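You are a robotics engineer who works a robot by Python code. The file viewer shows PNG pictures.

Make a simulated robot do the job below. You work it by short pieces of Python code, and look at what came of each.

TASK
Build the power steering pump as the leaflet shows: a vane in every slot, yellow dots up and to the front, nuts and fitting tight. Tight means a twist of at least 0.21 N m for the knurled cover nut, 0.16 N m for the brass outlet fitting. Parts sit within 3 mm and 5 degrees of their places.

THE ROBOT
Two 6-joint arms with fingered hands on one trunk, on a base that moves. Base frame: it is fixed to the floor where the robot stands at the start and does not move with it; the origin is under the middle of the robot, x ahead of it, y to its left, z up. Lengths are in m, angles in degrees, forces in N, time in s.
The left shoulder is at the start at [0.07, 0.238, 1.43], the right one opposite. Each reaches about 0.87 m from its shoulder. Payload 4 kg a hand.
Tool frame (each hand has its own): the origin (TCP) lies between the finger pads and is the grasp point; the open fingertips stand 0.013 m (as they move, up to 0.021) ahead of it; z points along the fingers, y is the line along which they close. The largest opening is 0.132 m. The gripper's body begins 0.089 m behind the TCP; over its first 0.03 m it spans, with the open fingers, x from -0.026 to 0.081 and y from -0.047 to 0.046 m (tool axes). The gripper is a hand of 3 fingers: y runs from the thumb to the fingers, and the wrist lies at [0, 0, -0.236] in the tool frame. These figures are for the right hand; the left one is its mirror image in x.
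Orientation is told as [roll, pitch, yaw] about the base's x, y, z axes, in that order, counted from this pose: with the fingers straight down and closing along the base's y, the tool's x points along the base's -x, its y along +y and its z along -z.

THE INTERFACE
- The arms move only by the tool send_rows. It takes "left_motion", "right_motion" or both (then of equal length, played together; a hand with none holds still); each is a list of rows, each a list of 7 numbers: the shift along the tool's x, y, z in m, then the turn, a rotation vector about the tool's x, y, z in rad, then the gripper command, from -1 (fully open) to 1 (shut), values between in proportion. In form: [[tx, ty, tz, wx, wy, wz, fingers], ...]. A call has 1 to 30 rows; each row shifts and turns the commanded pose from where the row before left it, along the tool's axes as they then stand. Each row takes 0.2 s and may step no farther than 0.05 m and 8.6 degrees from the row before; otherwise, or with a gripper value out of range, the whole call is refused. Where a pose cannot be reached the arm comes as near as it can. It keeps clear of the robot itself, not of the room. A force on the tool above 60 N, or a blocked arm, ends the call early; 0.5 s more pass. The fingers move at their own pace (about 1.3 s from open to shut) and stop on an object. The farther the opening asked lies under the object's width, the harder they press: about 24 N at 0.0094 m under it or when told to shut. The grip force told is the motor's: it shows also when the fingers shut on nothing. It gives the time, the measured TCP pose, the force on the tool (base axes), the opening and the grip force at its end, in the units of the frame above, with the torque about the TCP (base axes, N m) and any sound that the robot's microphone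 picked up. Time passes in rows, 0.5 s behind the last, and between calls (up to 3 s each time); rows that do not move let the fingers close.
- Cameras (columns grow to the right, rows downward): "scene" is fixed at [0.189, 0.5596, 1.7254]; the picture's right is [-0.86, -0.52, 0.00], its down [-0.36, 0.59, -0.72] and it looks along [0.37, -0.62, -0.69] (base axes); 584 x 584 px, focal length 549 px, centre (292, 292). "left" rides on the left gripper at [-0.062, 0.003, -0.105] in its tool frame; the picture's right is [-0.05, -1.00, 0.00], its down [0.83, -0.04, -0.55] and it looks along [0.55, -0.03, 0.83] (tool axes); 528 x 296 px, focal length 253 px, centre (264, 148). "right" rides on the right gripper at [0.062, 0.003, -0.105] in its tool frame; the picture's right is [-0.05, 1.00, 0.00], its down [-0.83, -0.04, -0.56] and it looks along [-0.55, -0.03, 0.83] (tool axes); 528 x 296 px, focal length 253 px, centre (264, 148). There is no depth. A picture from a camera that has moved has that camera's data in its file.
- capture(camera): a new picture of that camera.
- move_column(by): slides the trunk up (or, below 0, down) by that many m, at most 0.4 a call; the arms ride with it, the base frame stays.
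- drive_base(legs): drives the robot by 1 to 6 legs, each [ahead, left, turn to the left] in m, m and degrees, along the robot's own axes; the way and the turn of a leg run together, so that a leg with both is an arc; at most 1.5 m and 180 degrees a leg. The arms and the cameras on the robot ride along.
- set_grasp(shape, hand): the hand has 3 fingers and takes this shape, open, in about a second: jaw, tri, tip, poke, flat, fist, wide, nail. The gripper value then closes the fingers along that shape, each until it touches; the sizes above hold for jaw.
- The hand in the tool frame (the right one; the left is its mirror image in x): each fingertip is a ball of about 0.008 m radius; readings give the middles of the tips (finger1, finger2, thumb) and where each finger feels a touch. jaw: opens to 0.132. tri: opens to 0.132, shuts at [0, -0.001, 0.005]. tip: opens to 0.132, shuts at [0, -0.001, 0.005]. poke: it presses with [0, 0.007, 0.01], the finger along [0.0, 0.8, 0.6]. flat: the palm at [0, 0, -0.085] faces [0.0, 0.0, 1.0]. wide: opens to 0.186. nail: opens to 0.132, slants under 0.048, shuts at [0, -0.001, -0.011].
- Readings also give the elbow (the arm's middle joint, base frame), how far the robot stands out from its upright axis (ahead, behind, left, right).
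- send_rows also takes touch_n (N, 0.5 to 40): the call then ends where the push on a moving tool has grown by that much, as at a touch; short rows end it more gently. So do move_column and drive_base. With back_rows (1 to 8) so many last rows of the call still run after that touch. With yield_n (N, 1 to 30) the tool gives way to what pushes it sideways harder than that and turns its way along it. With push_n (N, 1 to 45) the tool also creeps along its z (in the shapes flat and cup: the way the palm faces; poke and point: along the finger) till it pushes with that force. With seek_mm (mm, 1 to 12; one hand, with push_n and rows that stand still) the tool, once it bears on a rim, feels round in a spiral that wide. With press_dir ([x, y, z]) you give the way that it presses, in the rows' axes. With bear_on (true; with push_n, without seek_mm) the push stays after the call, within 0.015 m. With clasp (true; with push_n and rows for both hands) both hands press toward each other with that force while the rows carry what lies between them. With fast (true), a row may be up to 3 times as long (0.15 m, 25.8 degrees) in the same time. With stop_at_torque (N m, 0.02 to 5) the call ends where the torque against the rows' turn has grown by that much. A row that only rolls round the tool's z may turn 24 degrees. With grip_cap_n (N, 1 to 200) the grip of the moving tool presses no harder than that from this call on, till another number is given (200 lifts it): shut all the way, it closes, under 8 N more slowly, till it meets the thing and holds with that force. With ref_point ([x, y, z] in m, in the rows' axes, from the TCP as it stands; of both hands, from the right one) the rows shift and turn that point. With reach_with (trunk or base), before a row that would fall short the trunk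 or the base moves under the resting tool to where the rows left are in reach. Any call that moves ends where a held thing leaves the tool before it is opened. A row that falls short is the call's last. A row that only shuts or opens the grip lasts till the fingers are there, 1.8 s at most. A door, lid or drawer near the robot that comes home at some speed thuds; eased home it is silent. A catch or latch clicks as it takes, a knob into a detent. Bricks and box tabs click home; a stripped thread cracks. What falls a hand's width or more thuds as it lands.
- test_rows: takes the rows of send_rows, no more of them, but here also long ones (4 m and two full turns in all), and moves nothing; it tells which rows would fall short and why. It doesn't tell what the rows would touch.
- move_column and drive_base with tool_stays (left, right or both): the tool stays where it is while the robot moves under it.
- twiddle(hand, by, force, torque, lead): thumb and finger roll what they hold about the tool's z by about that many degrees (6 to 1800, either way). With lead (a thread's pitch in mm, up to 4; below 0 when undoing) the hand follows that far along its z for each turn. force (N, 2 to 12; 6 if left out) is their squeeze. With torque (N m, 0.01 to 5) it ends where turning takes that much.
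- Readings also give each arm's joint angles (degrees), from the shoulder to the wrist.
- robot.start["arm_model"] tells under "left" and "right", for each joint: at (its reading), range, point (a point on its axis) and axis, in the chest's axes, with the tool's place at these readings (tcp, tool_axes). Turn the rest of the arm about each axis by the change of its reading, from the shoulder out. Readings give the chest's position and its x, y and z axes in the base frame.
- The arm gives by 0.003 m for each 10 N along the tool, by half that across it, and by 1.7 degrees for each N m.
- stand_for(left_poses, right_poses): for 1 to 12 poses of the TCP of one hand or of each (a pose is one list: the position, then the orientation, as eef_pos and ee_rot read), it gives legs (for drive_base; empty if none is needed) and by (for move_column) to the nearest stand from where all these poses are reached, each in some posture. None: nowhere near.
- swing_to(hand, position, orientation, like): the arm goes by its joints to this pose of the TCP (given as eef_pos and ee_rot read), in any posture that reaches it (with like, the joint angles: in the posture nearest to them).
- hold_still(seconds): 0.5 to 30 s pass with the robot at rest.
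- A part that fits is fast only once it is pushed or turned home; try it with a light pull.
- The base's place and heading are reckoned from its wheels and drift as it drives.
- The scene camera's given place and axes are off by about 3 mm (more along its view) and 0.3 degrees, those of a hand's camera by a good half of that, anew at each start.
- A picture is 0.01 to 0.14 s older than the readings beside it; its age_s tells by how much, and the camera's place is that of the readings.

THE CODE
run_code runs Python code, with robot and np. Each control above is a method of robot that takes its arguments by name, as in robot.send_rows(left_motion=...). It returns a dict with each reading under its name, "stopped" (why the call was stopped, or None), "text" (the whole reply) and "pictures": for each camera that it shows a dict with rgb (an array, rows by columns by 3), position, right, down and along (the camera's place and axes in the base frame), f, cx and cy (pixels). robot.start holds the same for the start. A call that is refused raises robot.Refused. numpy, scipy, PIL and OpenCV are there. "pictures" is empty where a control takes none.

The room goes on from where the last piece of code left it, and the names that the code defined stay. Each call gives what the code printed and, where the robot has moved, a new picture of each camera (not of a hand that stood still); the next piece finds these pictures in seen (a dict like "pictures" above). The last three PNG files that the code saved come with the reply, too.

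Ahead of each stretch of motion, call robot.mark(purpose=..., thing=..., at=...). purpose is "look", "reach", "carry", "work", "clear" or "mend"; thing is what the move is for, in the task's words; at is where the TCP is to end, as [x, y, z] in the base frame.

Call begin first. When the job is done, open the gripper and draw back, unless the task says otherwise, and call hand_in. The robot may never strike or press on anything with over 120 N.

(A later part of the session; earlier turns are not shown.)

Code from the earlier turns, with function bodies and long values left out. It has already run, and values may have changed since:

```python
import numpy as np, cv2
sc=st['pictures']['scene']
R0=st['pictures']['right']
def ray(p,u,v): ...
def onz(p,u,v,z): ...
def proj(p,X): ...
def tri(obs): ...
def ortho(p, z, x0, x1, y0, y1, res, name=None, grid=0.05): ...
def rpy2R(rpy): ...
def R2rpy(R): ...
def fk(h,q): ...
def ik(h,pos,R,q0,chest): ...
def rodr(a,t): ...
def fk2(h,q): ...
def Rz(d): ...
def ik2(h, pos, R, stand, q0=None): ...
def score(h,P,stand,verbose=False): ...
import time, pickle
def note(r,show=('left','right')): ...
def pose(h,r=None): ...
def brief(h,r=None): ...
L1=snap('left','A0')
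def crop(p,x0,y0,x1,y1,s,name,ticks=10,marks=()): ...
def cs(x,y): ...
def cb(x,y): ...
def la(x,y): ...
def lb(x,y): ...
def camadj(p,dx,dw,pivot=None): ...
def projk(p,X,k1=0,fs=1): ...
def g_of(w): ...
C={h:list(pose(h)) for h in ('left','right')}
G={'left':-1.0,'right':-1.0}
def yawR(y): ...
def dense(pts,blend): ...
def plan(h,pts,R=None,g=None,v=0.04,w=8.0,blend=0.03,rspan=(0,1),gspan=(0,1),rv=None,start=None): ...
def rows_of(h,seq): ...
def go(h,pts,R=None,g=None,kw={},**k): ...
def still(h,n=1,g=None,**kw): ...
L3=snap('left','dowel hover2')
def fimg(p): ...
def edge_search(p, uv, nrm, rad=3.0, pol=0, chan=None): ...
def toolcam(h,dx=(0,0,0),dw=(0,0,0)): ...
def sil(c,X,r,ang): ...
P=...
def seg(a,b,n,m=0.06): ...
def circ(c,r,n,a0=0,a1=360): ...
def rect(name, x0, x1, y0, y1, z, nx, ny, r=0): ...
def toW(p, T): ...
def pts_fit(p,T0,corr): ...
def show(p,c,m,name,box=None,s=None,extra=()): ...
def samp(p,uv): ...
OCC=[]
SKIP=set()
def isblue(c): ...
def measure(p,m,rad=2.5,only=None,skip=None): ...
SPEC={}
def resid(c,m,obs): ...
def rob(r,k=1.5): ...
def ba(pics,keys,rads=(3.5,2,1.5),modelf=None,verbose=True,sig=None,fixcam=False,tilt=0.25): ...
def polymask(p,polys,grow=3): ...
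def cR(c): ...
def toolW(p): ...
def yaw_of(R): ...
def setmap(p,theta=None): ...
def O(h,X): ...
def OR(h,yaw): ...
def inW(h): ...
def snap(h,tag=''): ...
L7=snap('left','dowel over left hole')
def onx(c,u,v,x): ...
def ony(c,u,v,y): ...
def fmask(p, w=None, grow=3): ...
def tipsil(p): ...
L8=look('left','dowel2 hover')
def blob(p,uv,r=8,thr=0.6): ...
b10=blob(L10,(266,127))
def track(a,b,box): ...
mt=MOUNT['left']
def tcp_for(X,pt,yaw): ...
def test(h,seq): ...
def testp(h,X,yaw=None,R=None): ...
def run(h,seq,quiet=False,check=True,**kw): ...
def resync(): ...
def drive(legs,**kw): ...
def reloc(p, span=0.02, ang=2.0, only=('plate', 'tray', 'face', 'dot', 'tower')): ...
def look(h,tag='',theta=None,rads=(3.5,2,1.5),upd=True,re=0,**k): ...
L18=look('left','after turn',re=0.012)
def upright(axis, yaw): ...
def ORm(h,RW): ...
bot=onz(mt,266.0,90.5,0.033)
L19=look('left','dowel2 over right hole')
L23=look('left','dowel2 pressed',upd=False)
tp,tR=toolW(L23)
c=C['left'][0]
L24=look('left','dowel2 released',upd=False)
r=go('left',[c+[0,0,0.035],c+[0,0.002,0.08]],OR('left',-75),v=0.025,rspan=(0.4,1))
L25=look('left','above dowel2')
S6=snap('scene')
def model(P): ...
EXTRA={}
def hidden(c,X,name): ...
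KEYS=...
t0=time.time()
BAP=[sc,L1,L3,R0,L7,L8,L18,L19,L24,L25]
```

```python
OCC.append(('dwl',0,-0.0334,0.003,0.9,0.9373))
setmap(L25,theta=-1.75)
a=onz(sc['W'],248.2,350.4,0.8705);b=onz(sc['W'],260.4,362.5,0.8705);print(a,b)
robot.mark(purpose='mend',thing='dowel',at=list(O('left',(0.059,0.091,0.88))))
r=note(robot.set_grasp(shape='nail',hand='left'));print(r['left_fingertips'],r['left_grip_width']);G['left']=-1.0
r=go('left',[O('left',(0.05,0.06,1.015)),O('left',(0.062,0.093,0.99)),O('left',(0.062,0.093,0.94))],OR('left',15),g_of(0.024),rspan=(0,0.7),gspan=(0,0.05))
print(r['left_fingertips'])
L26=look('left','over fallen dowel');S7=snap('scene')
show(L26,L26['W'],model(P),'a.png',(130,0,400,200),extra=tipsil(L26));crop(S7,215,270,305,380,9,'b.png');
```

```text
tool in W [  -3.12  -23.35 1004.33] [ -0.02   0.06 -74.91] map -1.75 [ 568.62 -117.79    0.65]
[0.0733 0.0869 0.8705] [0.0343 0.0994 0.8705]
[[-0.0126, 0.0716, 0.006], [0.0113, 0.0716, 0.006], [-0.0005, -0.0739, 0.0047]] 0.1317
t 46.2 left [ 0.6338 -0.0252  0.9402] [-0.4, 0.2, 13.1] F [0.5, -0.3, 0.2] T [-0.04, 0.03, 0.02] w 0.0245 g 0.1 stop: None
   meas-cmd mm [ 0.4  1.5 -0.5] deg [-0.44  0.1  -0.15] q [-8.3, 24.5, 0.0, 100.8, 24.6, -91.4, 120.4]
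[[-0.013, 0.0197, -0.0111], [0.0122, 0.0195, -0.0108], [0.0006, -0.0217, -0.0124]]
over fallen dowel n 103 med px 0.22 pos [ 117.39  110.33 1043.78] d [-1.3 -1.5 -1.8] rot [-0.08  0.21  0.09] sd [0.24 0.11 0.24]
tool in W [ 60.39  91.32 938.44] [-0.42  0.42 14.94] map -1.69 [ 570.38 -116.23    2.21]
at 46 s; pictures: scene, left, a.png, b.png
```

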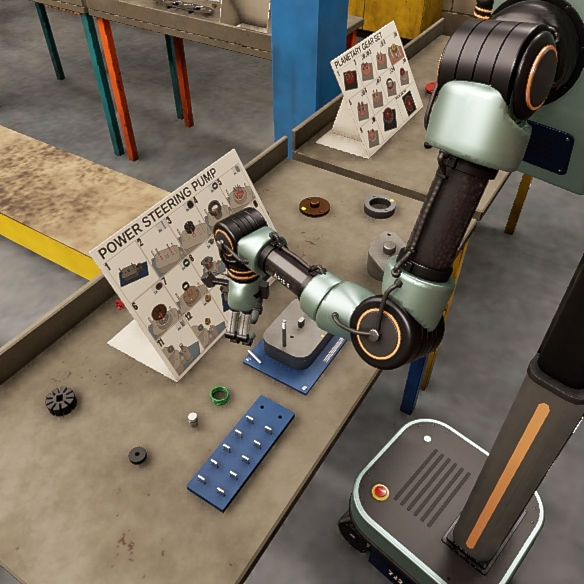

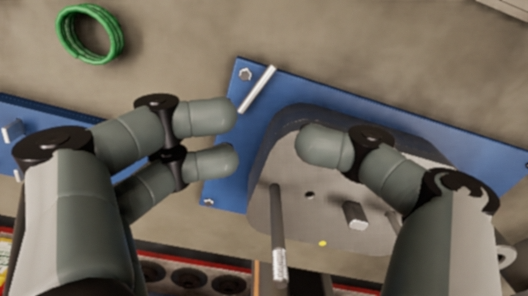

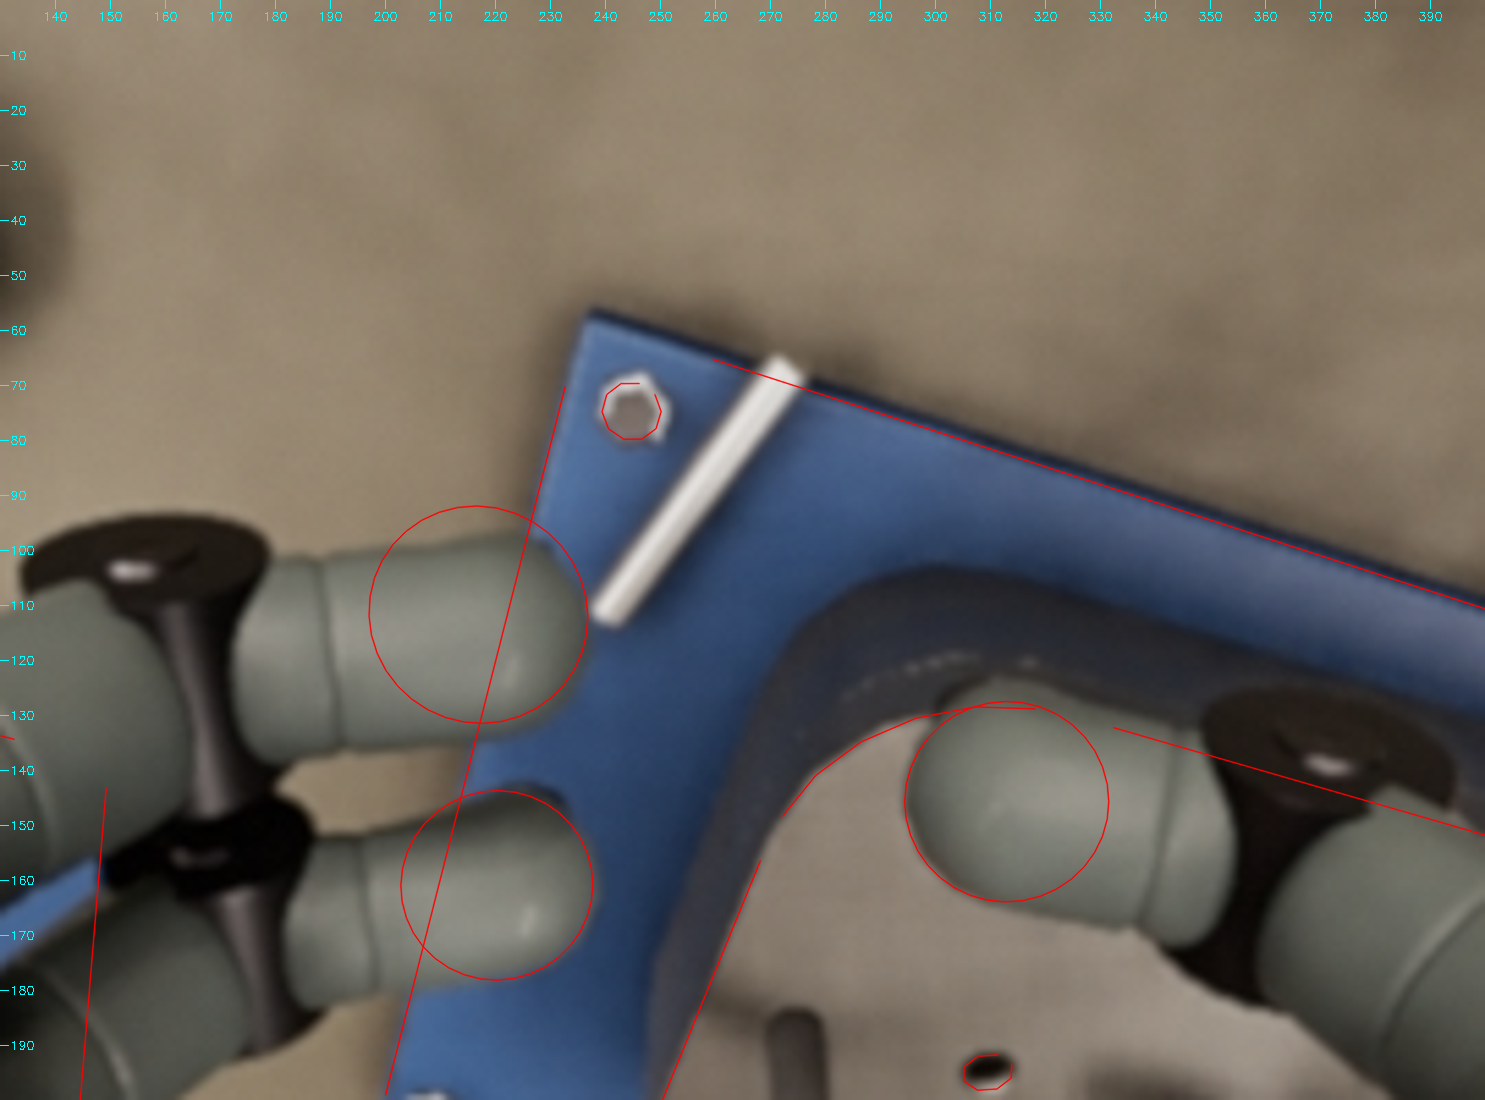

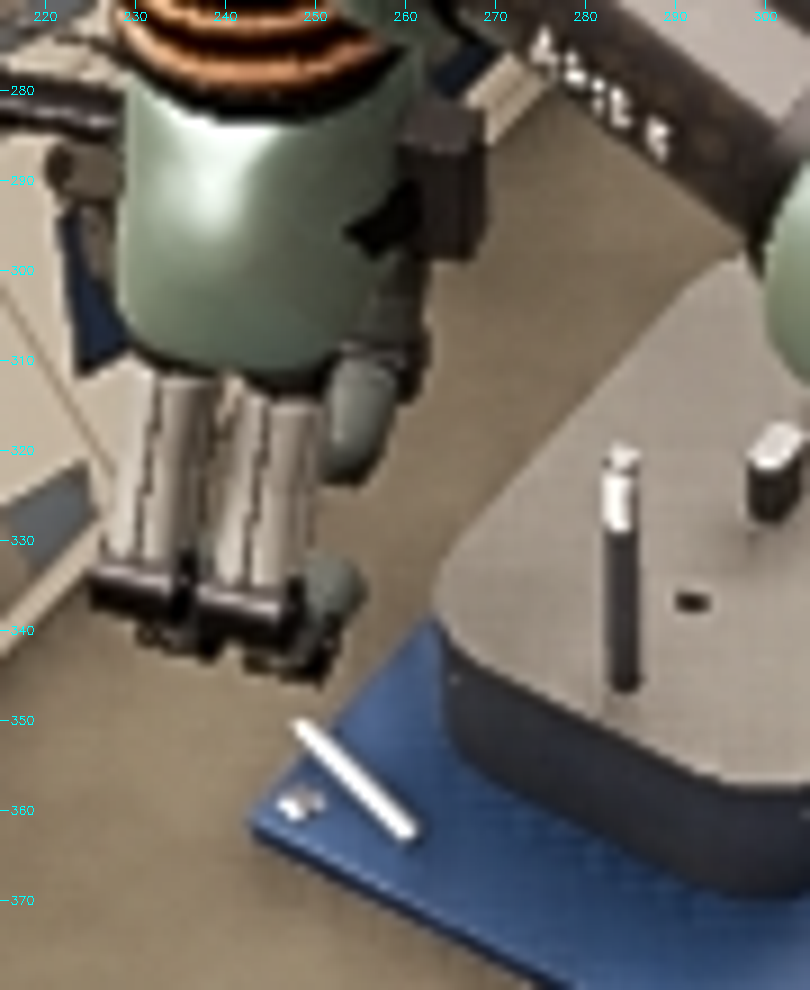

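```python
a=onz(L26['W'],273.7,66.3,0.8705);b=onz(L26['W'],240.3,112.3,0.8705);print(a,b,np.linalg.norm(a-b),np.degrees(np.arctan2(*(a-b)[1::-1])),(a+b)/2)
for n,uv in [('nail f1',(230,98)),('nail f2',(232,146)),('nail th',(301,129))]: print(n,[(onz(mt,*uv,z)*1000).round(1) for z in (-0.004,-0.002)])
for n,uv,x in [('f1 h1',(157,102),-0.0215),('f1 h2',(52,142),-0.0235),('th h1',(372,135),-0.010),('th h2',(462,186),-0.012)]: print(n,(onx(mt,*uv,x)*1000).round(1))
tp,tR=toolW(L26);scT=dict(position=tR.T@(sc['W']['position']-tp),f=sc['f'],cx=292,cy=292,**{k:tR.T@sc['W'][k] for k in('right','down','along')})
crop(S7,170,190,310,330,7,'a.png')
print('box',ony(scT,264.5,290,0.0),ony(scT,264.5,298,0.0))
def horiz(az,tilt=0):
    z=np.array([np.cos(np.radians(az))*np.cos(np.radians(tilt)),np.sin(np.radians(az))*np.cos(np.radians(tilt)),-np.sin(np.radians(tilt))])
    y=np.array([-np.sin(np.radians(az)),np.cos(np.radians(az)),0]);return np.stack([np.cross(y,z),y,z],1)
stand=(0.191,-0.2907,-12.9,1.489)
for stand in [(0.191,-0.2907,-12.9,1.489),(0.191,-0.2907,-12.9,1.35),(0.191,-0.2907,-12.9,1.25),(0.12,-0.2,0,1.3),(0.12,-0.1,0,1.3),(0.15,-0.15,-15,1.3),(0.15,-0.05,-20,1.35)]:
  for az in (-55,-70,-90):
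    for q0 in ([0,20,0,90,60,-80,90],[0,20,0,90,-60,80,-90],[0,20,0,90,120,-60,0]):
        q,e,mg,pts=ik2('left',O('left',(0,0.036,0.932)),ORm('left',horiz(az,5)),stand,q0)
        if e<1 and mg.min()>0: print(stand,az,q.round(0),round(e,1),mg.min().round(0),'elbow',pts[3].round(2))
```

```text
[0.0718 0.0874 0.8705] [0.0317 0.1001 0.8705] 0.04210673299262271 -17.584749445801798 [0.0517 0.0938 0.8705]
nail f1 [array([-16.4,  15.2,  -4. ]), array([-15.5,  15.4,  -2. ])]
nail f2 [array([ 8.1, 14.8, -4. ]), array([ 9.4, 15. , -2. ])]
nail th [array([ -2.9, -17. ,  -4. ]), array([ -1.8, -17.4,  -2. ])]
f1 h1 [-21.5  38.5 -22.8]
f1 h2 [-23.5  52.9 -53.4]
th h1 [-10.  -42.6 -19.1]
th h2 [-12.  -57.4 -50.4]
box [ 0.0357  0.     -0.1217] [ 0.0347  0.     -0.1015]
(0.191, -0.2907, -12.9, 1.489) -55 [-23.  25.   0.  59. 145. -69. -52.] 0.0 19.0 elbow [0.26 0.08 1.21]
(0.191, -0.2907, -12.9, 1.489) -55 [-23.  25.   0.  59. -35.  69. 129.] 0.0 43.0 elbow [0.26 0.08 1.21]
(0.191, -0.2907, -12.9, 1.489) -55 [-23.  25.   0.  59. 145. -69. -51.] 0.1 19.0 elbow [0.26 0.08 1.21]
(0.191, -0.2907, -12.9, 1.489) -70 [-12.  27.   0.  47. 131. -84. -48.] 0.1 31.0 elbow [0.31 0.07 1.2 ]
(0.191, -0.2907, -12.9, 1.489) -70 [-12.  27.   0.  47. -49.  84. 132.] 0.0 31.0 elbow [0.31 0.07 1.2 ]
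(0.191, -0.2907, -12.9, 1.489) -70 [-12.  27.   0.  47. 131. -84. -48.] 0.2 31.0 elbow [0.31 0.07 1.2 ]
(0.191, -0.2907, -12.9, 1.35) -55 [-47.  46.   0.  99. -12.  47. 127.] 0.0 19.0 elbow [0.22 0.18 1.17]
(0.191, -0.2907, -12.9, 1.35) -70 [-37.  47.   0.  91. 153. -62. -39.] 0.0 11.0 elbow [0.26 0.18 1.16]
(0.191, -0.2907, -12.9, 1.35) -70 [-37.  47.   0.  91. -27.  62. 141.] 0.1 29.0 elbow [0.26 0.18 1.16]
(0.191, -0.2907, -12.9, 1.35) -70 [-37.  47.   0.  91. 153. -62. -39.] 0.0 11.0 elbow [0.26 0.18 1.16]
(0.191, -0.2907, -12.9, 1.35) -90 [-20.  43.   0.  78. 134. -86. -28.] 0.0 29.0 elbow [0.31 0.15 1.12]
(0.191, -0.2907, -12.9, 1.35) -90 [-20.  43.   0.  79. -46.  86. 152.] 0.0 20.0 elbow [0.31 0.15 1.12]
(0.191, -0.2907, -12.9, 1.35) -90 [-20.  43.   0.  78. 134. -86. -28.] 0.0 29.0 elbow [0.31 0.15 1.12]
(0.191, -0.2907, -12.9, 1.25) -90 [-37.  69.   0.  98. 161. -70. -34.] 0.0 3.0 elbow [0.33 0.23 1.14]
(0.191, -0.2907, -12.9, 1.25) -90 [-37.  69.   0.  98. -19.  70. 146.] 0.0 26.0 elbow [0.33 0.23 1.14]
(0.191, -0.2907, -12.9, 1.25) -90 [-37.  69.   0.  98. 161. -70. -34.] 0.0 3.0 elbow [0.33 0.23 1.14]
(0.12, -0.2, 0, 1.3) -55 [-17.  17.   0. 104. 102. -52.   0.] 0.1 40.0 elbow [0.13 0.13 1.  ]
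(0.12, -0.2, 0, 1.3) -55 [-17.  17.   0. 104. 102. -52.   0.] 0.0 40.0 elbow [0.13 0.13 1.  ]
(0.12, -0.2, 0, 1.3) -70 [ -7.  19.   0.  94. 104. -70.  -1.] 0.0 42.0 elbow [0.18 0.14 1.  ]
(0.12, -0.2, 0, 1.3) -70 [ -7.  19.   0.  94. 104. -70.  -1.] 0.0 42.0 elbow [0.18 0.14 1.  ]
(0.12, -0.2, 0, 1.3) -90 [  9.  16.   0.  77. 101. -95.  -4.] 0.0 20.0 elbow [0.27 0.13 1.  ]
(0.12, -0.2, 0, 1.3) -90 [  9.  16.   0.  77. 101. -95.  -4.] 0.0 20.0 elbow [0.27 0.13 1.  ]
(0.12, -0.1, 0, 1.3) -55 [-16.  -5.   0. 106.  80. -58.   3.] 0.1 18.0 elbow [0.13 0.11 0.99]
(0.12, -0.1, 0, 1.3) -55 [-16.  -5.   0. 106.  80. -58.   3.] 0.0 18.0 elbow [0.13 0.11 0.99]
(0.12, -0.1, 0, 1.3) -70 [ -7.   1.   0.  97.  85. -72.   3.] 0.0 24.0 elbow [0.18 0.14 0.98]
(0.12, -0.1, 0, 1.3) -70 [ -7.   1.   0.  97.  85. -72.   3.] 0.0 24.0 elbow [0.18 0.14 0.98]
(0.12, -0.1, 0, 1.3) -90 [  8.   3.   0.  81.  87. -92.  -1.] 0.0 23.0 elbow [0.26 0.15 0.99]
(0.12, -0.1, 0, 1.3) -90 [  8.   3.   0.  81.  87. -92.  -1.] 0.0 23.0 elbow [0.26 0.15 0.99]
(0.15, -0.15, -15, 1.3) -55 [-38.  27.   0. 116. 126. -31. -19.] 0.0 28.0 elbow [0.17 0.24 1.06]
(0.15, -0.15, -15, 1.3) -55 [-38.  27.   0. 116. -54.  31. 161.] 0.0 11.0 elbow [0.17 0.24 1.06]
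(0.15, -0.15, -15, 1.3) -55 [-38.  27.   0. 116. 126. -31. -19.] 0.0 28.0 elbow [0.17 0.24 1.06]
(0.15, -0.15, -15, 1.3) -70 [-30.  33.   0. 109. 125. -46. -14.] 0.0 35.0 elbow [0.22 0.26 1.05]
(0.15, -0.15, -15, 1.3) -70 [-30.  33.   0. 109. -55.  46. 166.] 0.1 6.0 elbow [0.22 0.26 1.05]
(0.15, -0.15, -15, 1.3) -70 [-30.  33.   0. 109. 125. -46. -14.] 0.1 35.0 elbow [0.22 0.26 1.05]
(0.15, -0.15, -15, 1.3) -90 [-15.  32.   0.  96. 119. -73.  -8.] 0.0 42.0 elbow [0.28 0.24 1.03]
(0.15, -0.15, -15, 1.3) -90 [-15.  32.   0.  96. -61.  73. 172.] 0.0 0.0 elbow [0.28 0.24 1.03]
(0.15, -0.15, -15, 1.3) -90 [-15.  32.   0.  96. 119. -73.  -8.] 0.0 42.0 elbow [0.28 0.24 1.03]
(0.15, -0.05, -20, 1.35) -55 [-33.   4.   0. 108. 106. -36. -19.] 0.0 27.0 elbow [0.16 0.22 1.07]
(0.15, -0.05, -20, 1.35) -55 [-33.   4.   0. 108. -74.  36. 161.] 0.2 11.0 elbow [0.16 0.22 1.07]
(0.15, -0.05, -20, 1.35) -55 [-33.   4.   0. 108. 106. -36. -19.] 0.0 27.0 elbow [0.16 0.22 1.07]
(0.15, -0.05, -20, 1.35) -70 [-26.  13.   0. 102. 107. -49. -13.] 0.0 36.0 elbow [0.22 0.25 1.06]
(0.15, -0.05, -20, 1.35) -70 [-26.  13.   0. 103. -73.  49. 167.] 0.1 5.0 elbow [0.22 0.25 1.06]
(0.15, -0.05, -20, 1.35) -70 [-26.  13.   0. 102. 107. -49. -13.] 0.1 36.0 elbow [0.22 0.25 1.06]
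(0.15, -0.05, -20, 1.35) -90 [-13.  17.   0.  91. 106. -71. -10.] 0.0 40.0 elbow [0.29 0.25 1.05]
(0.15, -0.05, -20, 1.35) -90 [-13.  17.   0.  91. -74.  71. 170.] 0.0 2.0 elbow [0.29 0.25 1.05]
(0.15, -0.05, -20, 1.35) -90 [-13.  17.   0.  91. 106. -71. -10.] 0.0 40.0 elbow [0.29 0.25 1.05]
at 46 s; pictures: a.png
```

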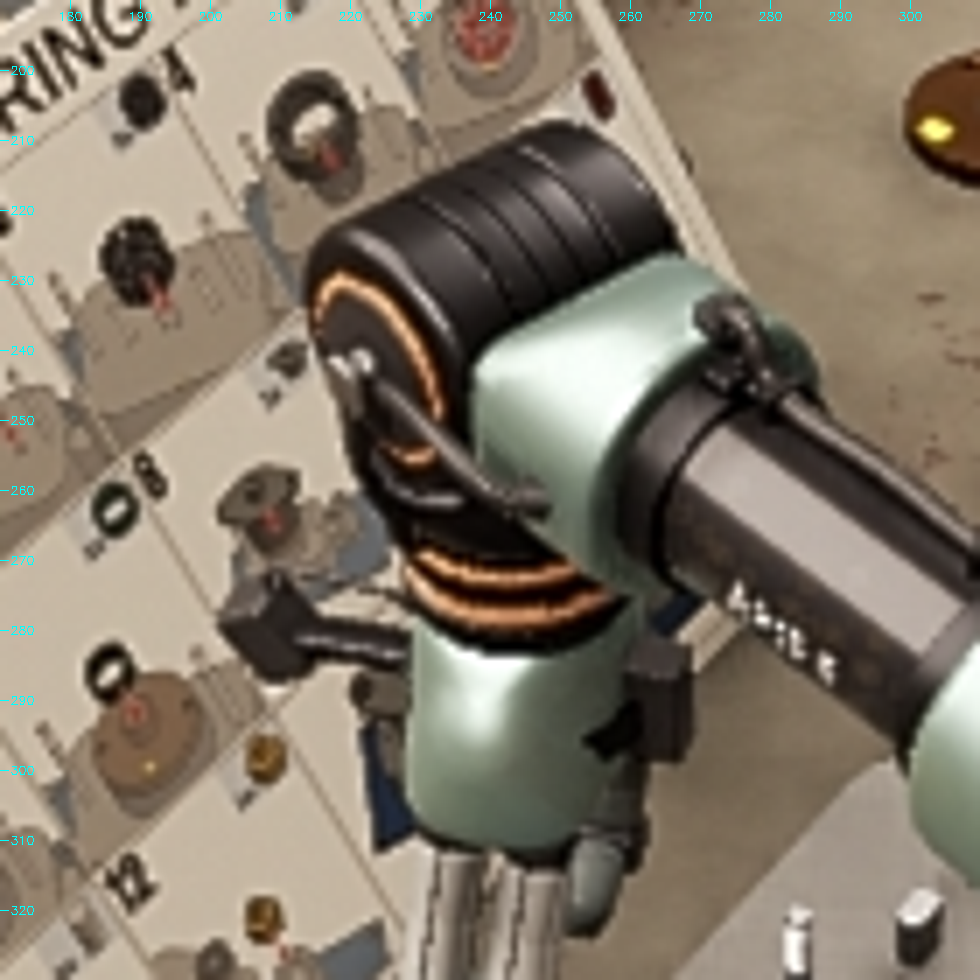

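```python
def settle(h,seq,n=1): return seq+[seq[-1]]*n
r=run('left',settle('left',plan('left',[O('left',(0.0585,0.0945,0.915)),O('left',(0.0585,0.0945,0.877))],OR('left',15),v=0.015),1))
L27=look('left','nails beside dowel')
show(L27,L27['W'],model(P),'a.png',(130,40,450,220),extra=tipsil(L27));
```

```text
t 47.8 left [ 0.633  -0.0225  0.8784] [-0.2, 0.0, 13.1] F [0.7, -0.4, 0.0] T [-0.01, 0.01, 0.0] w 0.0245 g 0.0 stop: None
   meas-cmd mm [ 1.4  1.  -0.8] deg [-0.19 -0.05 -0.21] q [-7.0, 20.1, 0.0, 89.2, 20.6, -82.0, 115.6]
nails beside dowel n 47 med px 0.13 pos [115.48 113.04 983.07] d [0.6 0.3 0.3] rot [-0.15  0.34  0.28] sd [0.15 0.12 0.19]
tool in W [ 58.53  94.22 877.67] [-0.25  0.37 15.06] map -1.75 [ 570.26 -115.88    1.54]
at 48 s; pictures: scene, left, a.png
```

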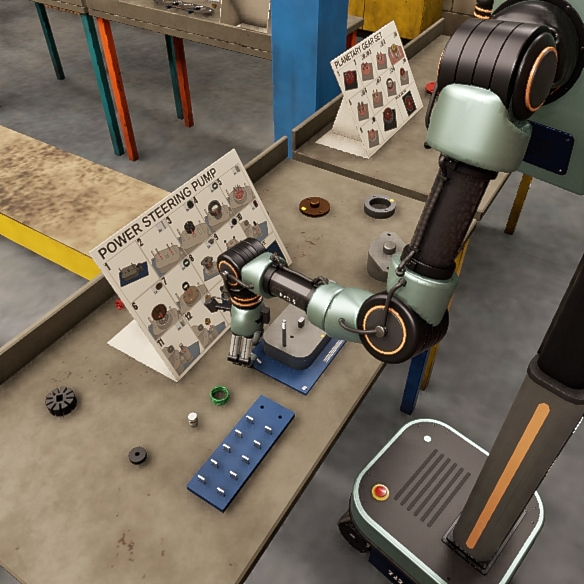

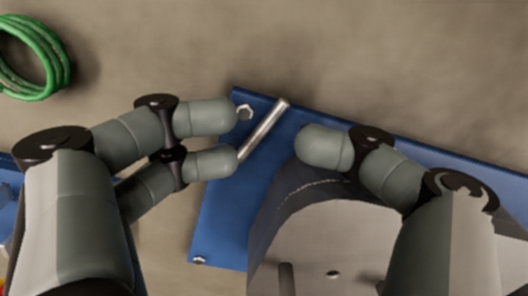

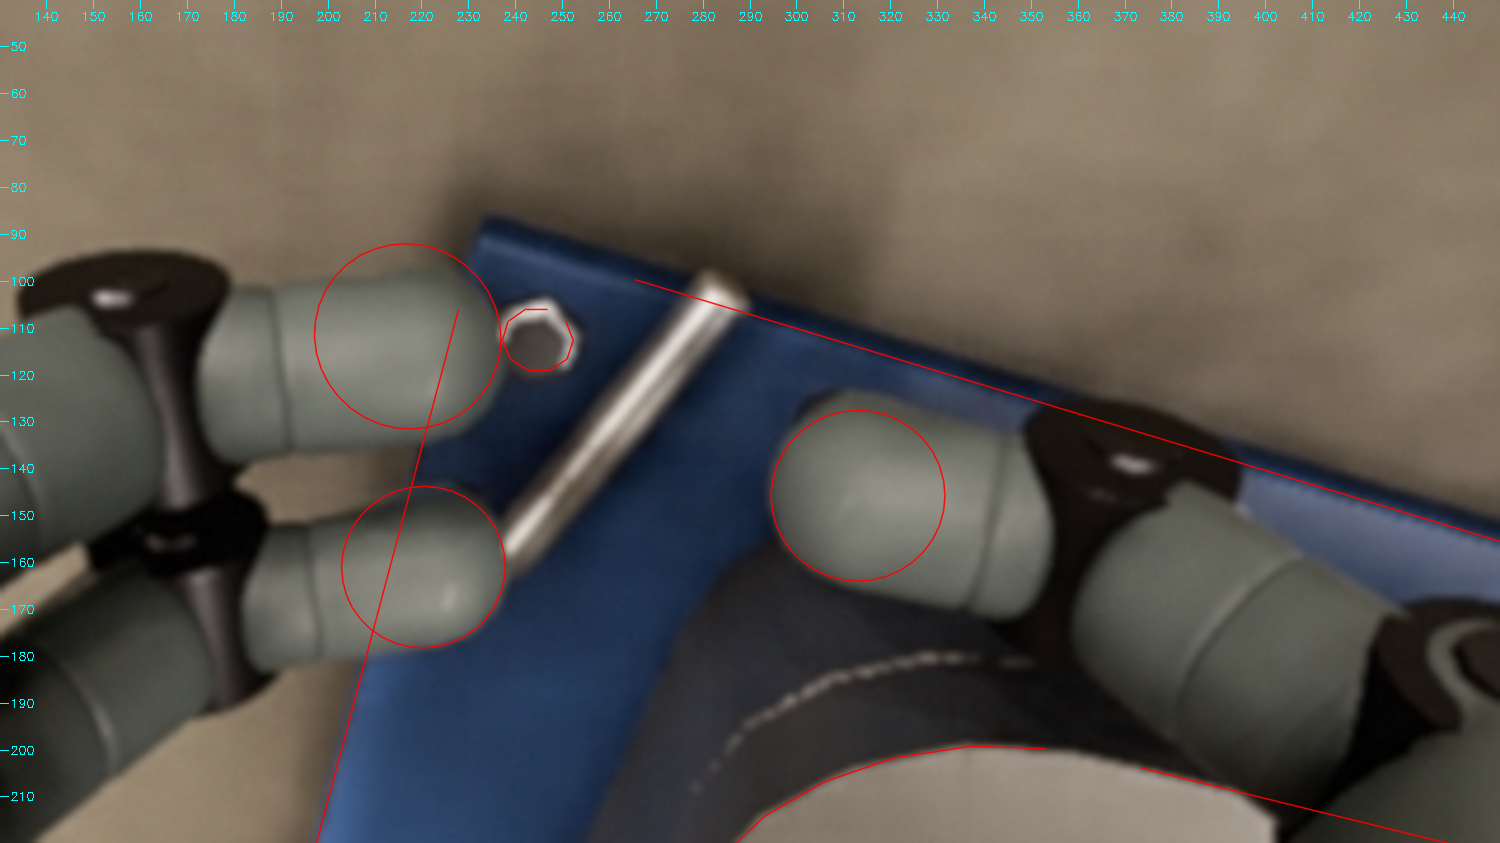

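```python
r=go('left',[O('left',(0.0585,0.0945,0.861))],v=0.003,kw=dict(touch_n=2.5))
print(r['left_fingertips'],r.get('left_touch'))
L28=look('left','nails on plate',theta=-1.75)
show(L28,L28['W'],model(P),'a.png',(170,70,370,200),extra=tipsil(L28));
```

```text
t 49.7 left [ 0.6319 -0.0242  0.8655] [-0.2, 0.0, 13.1] F [-0.2, 0.6, 2.3] T [0.02, -0.03, 0.01] w 0.0243 g 0.1 stop: stopped in row 7 (left hand): the force on the tool changed by as much as was asked; the commanded pose now lies on the row's line, as far along as the tool got
   meas-cmd mm [ 1.   1.1 -0.5] deg [-0.19 -0.05 -0.21] q [-6.4, 19.2, 0.0, 86.1, 19.8, -79.8, 114.6]
    ["stopped in row 7 (left hand): the force on the tool changed by as much as was asked; the commanded pose now lies on the row's line, as far along as the tool got"]
[[-0.013, 0.0197, -0.0111], [0.0122, 0.0195, -0.0108], [0.0006, -0.0217, -0.0124]] [[-0.0117, 0.0151, -0.0032], None, None]
nails on plate n 33 med px 0.16 pos [115.5  113.28 968.88] d [ 1.3  2.6 -1.3] rot [-0.16  0.4   0.2 ] sd [0.2  0.21 0.16]
tool in W [ 58.45  94.46 863.53] [-0.25  0.42 15.04] map -1.75 [ 569.56 -117.98    2.44]
at 50 s; pictures: scene, left, a.png
```

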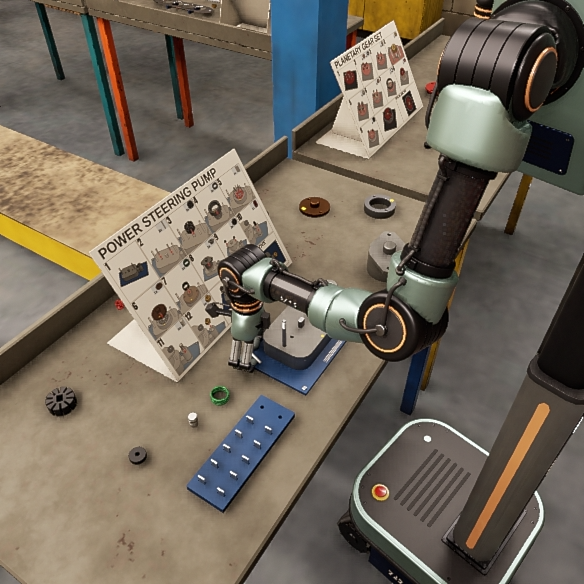

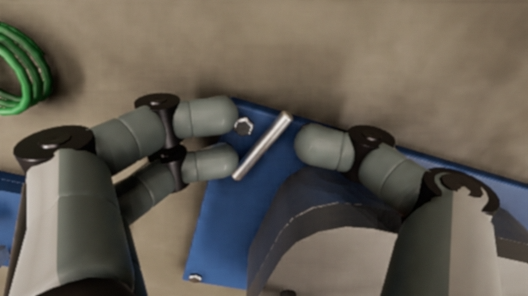

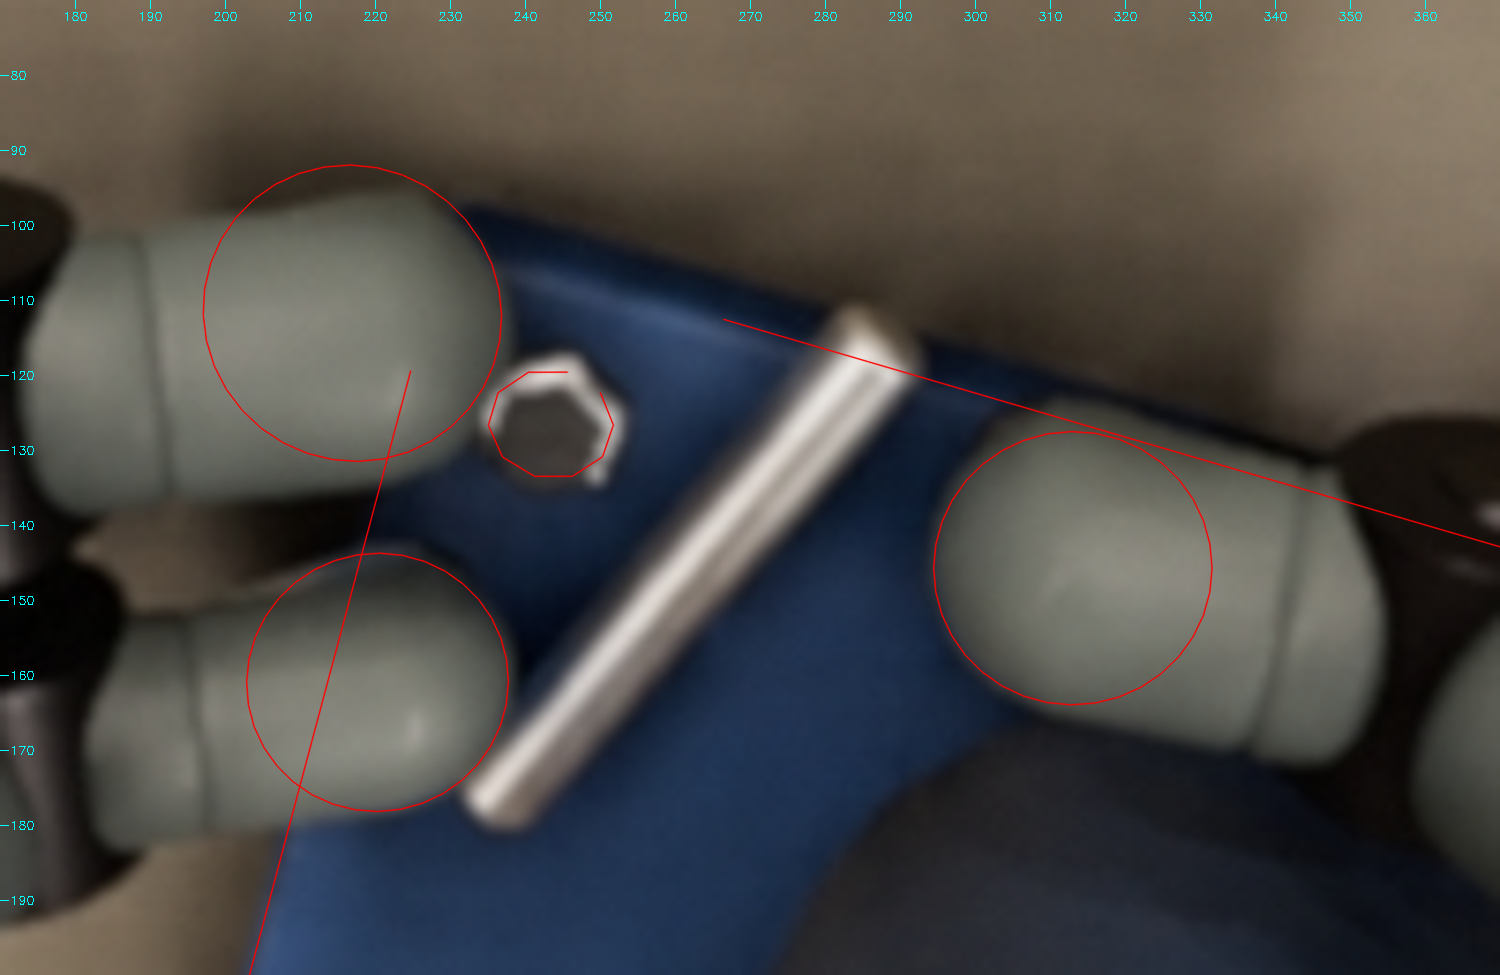

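```python
c=C['left'][0]+[0,0,0.0008];Rc=C['left'][1]
r=run('left',[(c,Rc,g_of(w)) for w in (0.0243,0.019,0.014,0.009,0.009)],grip_cap_n=4)
print(r['left_fingertips'],r.get('left_touch'))
L29=look('left','nails part closed',upd=False)
show(L29,L29['W'],model(P),'a.png',(170,70,370,200),extra=tipsil(L29));
```

```text
t 52.0 left [ 0.6322 -0.0237  0.8659] [-0.2, 0.0, 13.1] F [0.2, -0.4, 0.1] T [-0.01, -0.01, -0.02] w 0.0107 g 0.5 stop: None
   meas-cmd mm [ 1.3  1.6 -0.9] deg [-0.19 -0.05 -0.21] q [-6.4, 19.3, 0.0, 86.1, 19.9, -79.8, 114.5]
[[-0.0115, 0.0131, -0.0116], [0.0119, 0.0128, -0.011], [0.0004, -0.0135, -0.0126]] None
nails part closed n 26 med px 0.11 pos [116.96 113.1  969.24] d [ 2.1  0.3 -0.9] rot [-0.17  0.5  -0.25] sd [0.28 0.25 0.22]
at 52 s; pictures: scene, left, a.png
```

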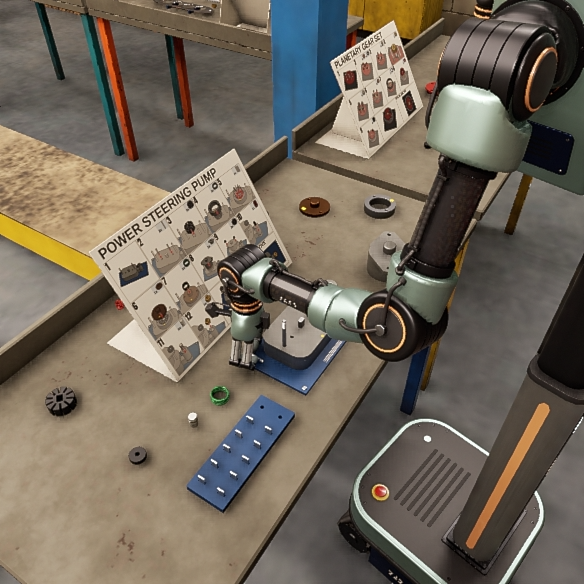

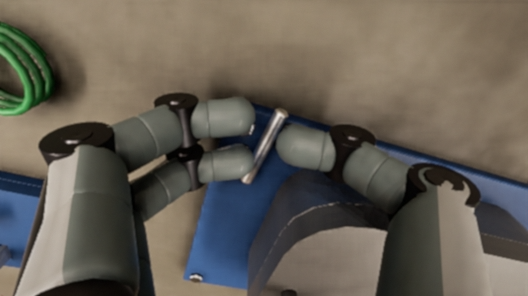

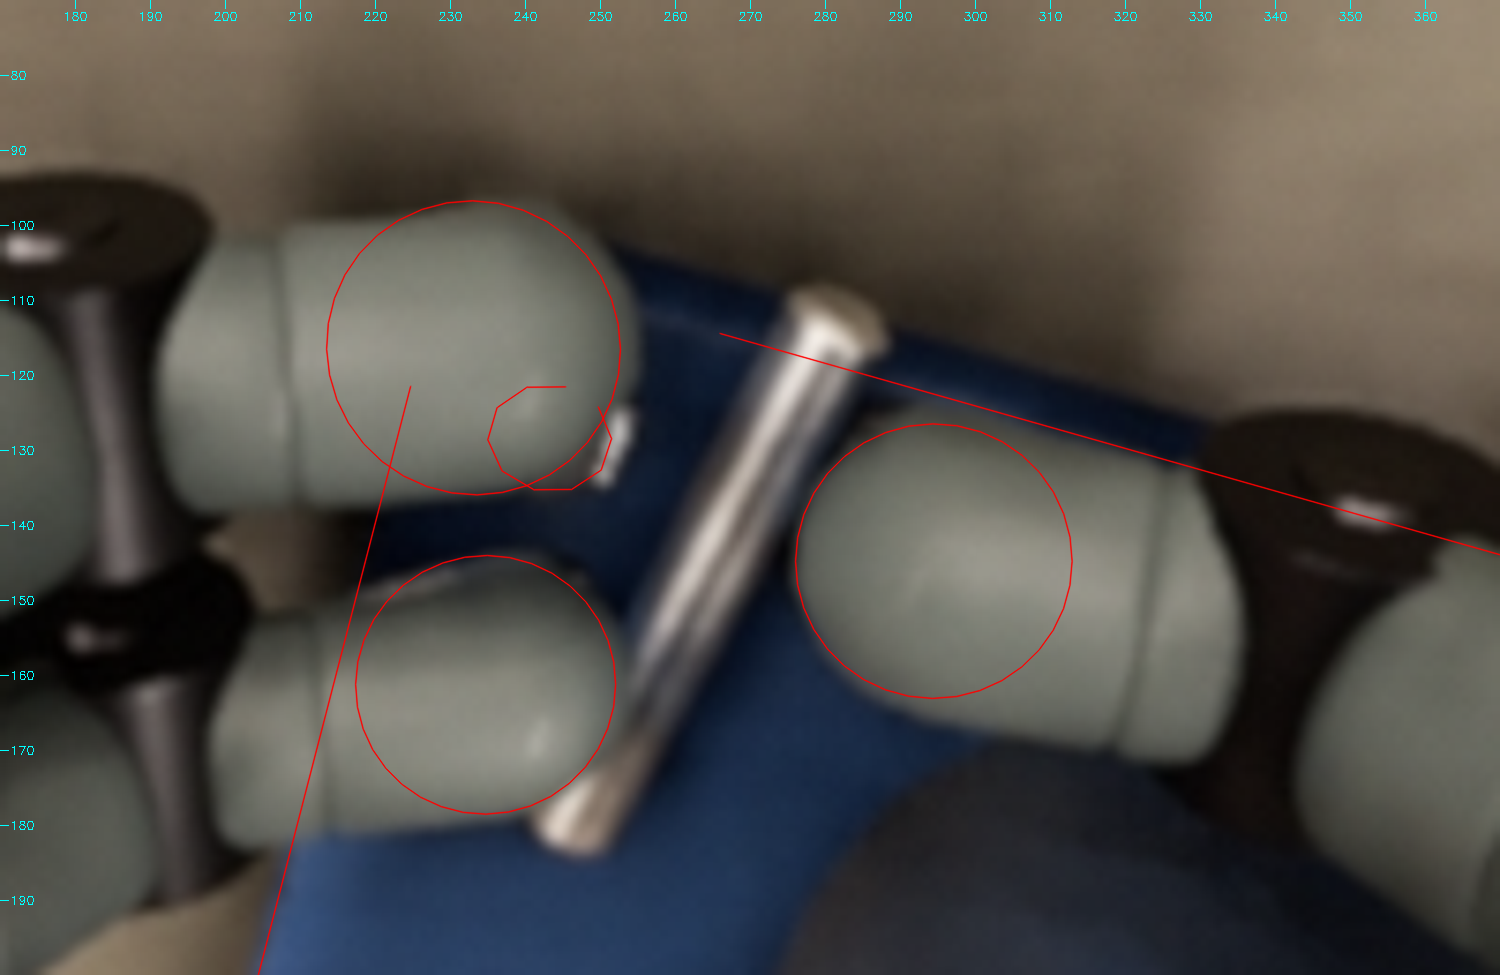

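```python
e1=onz(mt,281.6,112.3,-0.0066);e2=onz(mt,246.5,179.5,-0.0066);print(e1,e2,np.linalg.norm(e1-e2),(e1+e2)/2)
if (e1+e2)[0]/2-0.021<-0.0135:
    r=still('left',2,g=1.0,grip_cap_n=5,push_n=3)
    print(r['left_fingertips'],r.get('left_touch'))
    L30=look('left','nails shut',upd=False)
    show(L30,L30['W'],model(P),'a.png',(170,70,370,200),extra=tipsil(L30));
```

```text
[-0.0121 -0.0071 -0.0066] [ 0.0266  0.0075 -0.0066] 0.04128941913689684 [ 0.0072  0.0002 -0.0066]
t 53.1 left [ 0.632  -0.024   0.8651] [-0.2, 0.0, 13.1] F [0.7, -0.5, 2.8] T [0.0, 0.05, -0.07] w 0.0022 g 5.9 stop: None
   meas-cmd mm [ 1.2  1.4 -0.7] deg [-0.19 -0.05 -0.21] q [-6.3, 19.2, 0.0, 85.9, 19.8, -79.7, 114.5]
[[-0.0117, 0.0068, -0.0112], [0.0123, 0.0082, -0.0108], [0.0003, -0.01, -0.0127]] [[-0.0112, 0.0013, -0.0085], [0.012, 0.0026, -0.0082], [-0.0011, -0.0029, -0.0078]]
nails shut n 25 med px 0.11 pos [116.89 112.86 968.53] d [ 2.1  0.1 -0.6] rot [-0.19  0.47 -0.28] sd [0.27 0.27 0.25]
at 53 s; pictures: scene, left, a.png
```

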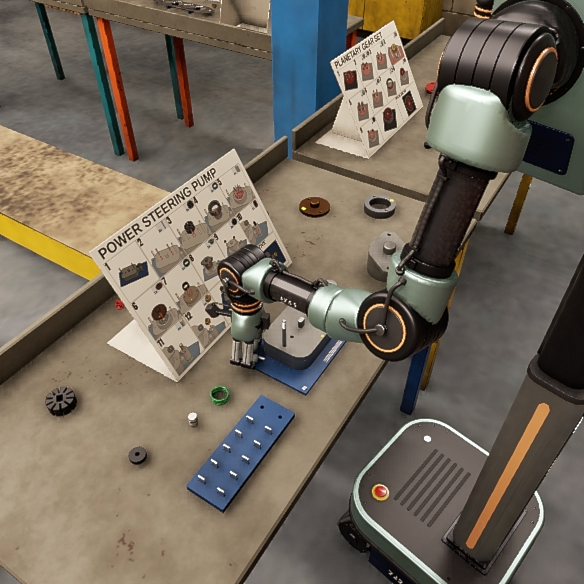

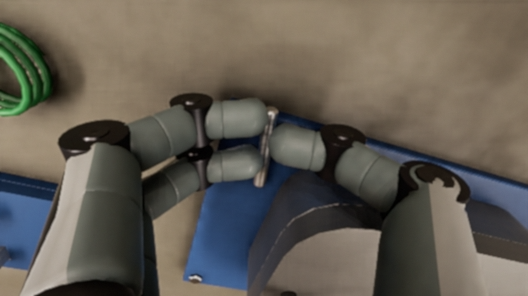

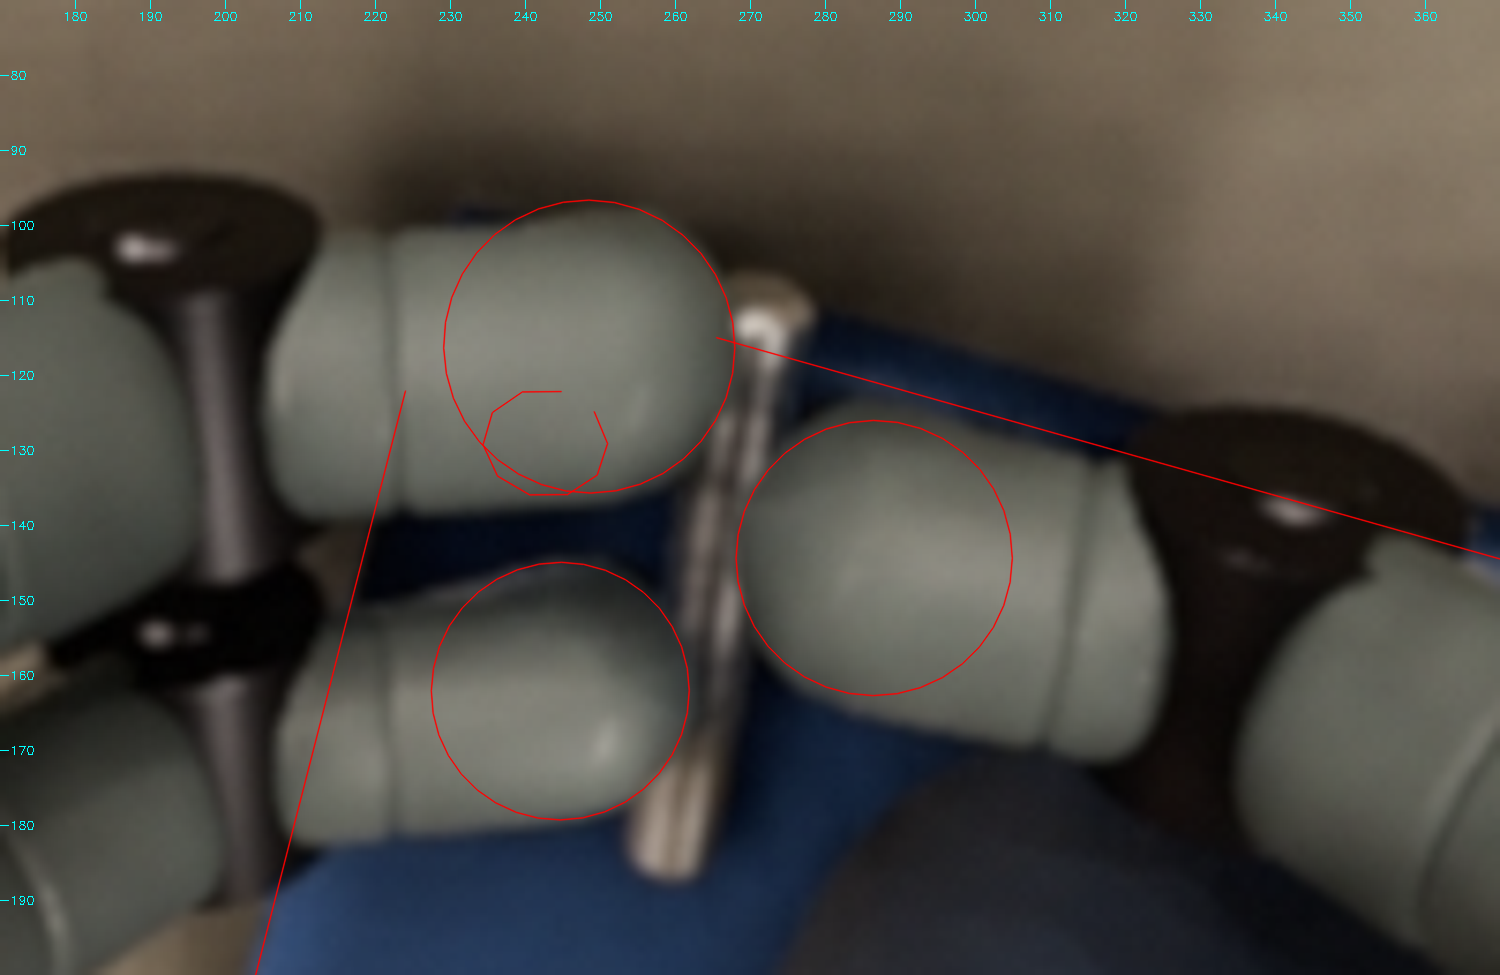

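```python
r=go('left',[C['left'][0]+[0,0,0.008]],v=0.006)
print(r['left_fingertips'],r.get('left_touch'))
L31=snap('left');BE1=(264,102,284,120);BE2=(250,174,270,192)
print(track(L30,L31,(268,106,278,118)),track(L30,L31,(254,176,265,187)))
r=note(robot.hold_still(seconds=1.5));brief('left');print(r['left_fingertips'],r.get('left_touch'))
L32=snap('left');print(track(L31,L32,BE1),track(L31,L32,BE2))
crop(L31,220,90,320,200,9,'a.png');crop(L32,220,90,320,200,9,'b.png');
```

```text
t 53.9 left [ 0.6327 -0.0237  0.8719] [-0.2, 0.0, 13.1] F [0.5, 0.0, 0.1] T [0.0, -0.02, -0.02] w 0.0012 g 5.1 stop: None
   meas-cmd mm [ 1.9  1.7 -1.9] deg [-0.19 -0.05 -0.21] q [-6.7, 19.6, 0.0, 87.6, 20.1, -81.0, 115.1]
[[-0.0123, 0.0078, -0.011], [0.0123, 0.0082, -0.0108], [0.0006, -0.0098, -0.0121]] [[-0.0108, 0.0019, -0.0054], [0.012, 0.0014, -0.0062], [-0.0002, -0.0025, -0.0059]]
[-2.18 -1.28] [ 3.89 -0.93]
t 55.4 left [ 0.6328 -0.0237  0.8717] [-0.2, 0.0, 13.1] F [-0.2, -0.6, -0.6] T [0.03, -0.02, 0.01] w 0.0012 g 4.8 stop: None
[[-0.0123, 0.0078, -0.011], [0.0123, 0.0082, -0.0108], [0.0006, -0.0098, -0.0121]] [[-0.0115, 0.0013, -0.0061], [0.0124, 0.0023, -0.0061], [-0.0002, -0.003, -0.0055]]
[0.04 0.16] [-0.03  0.06]
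at 55 s; pictures: scene, left, a.png, b.png
```

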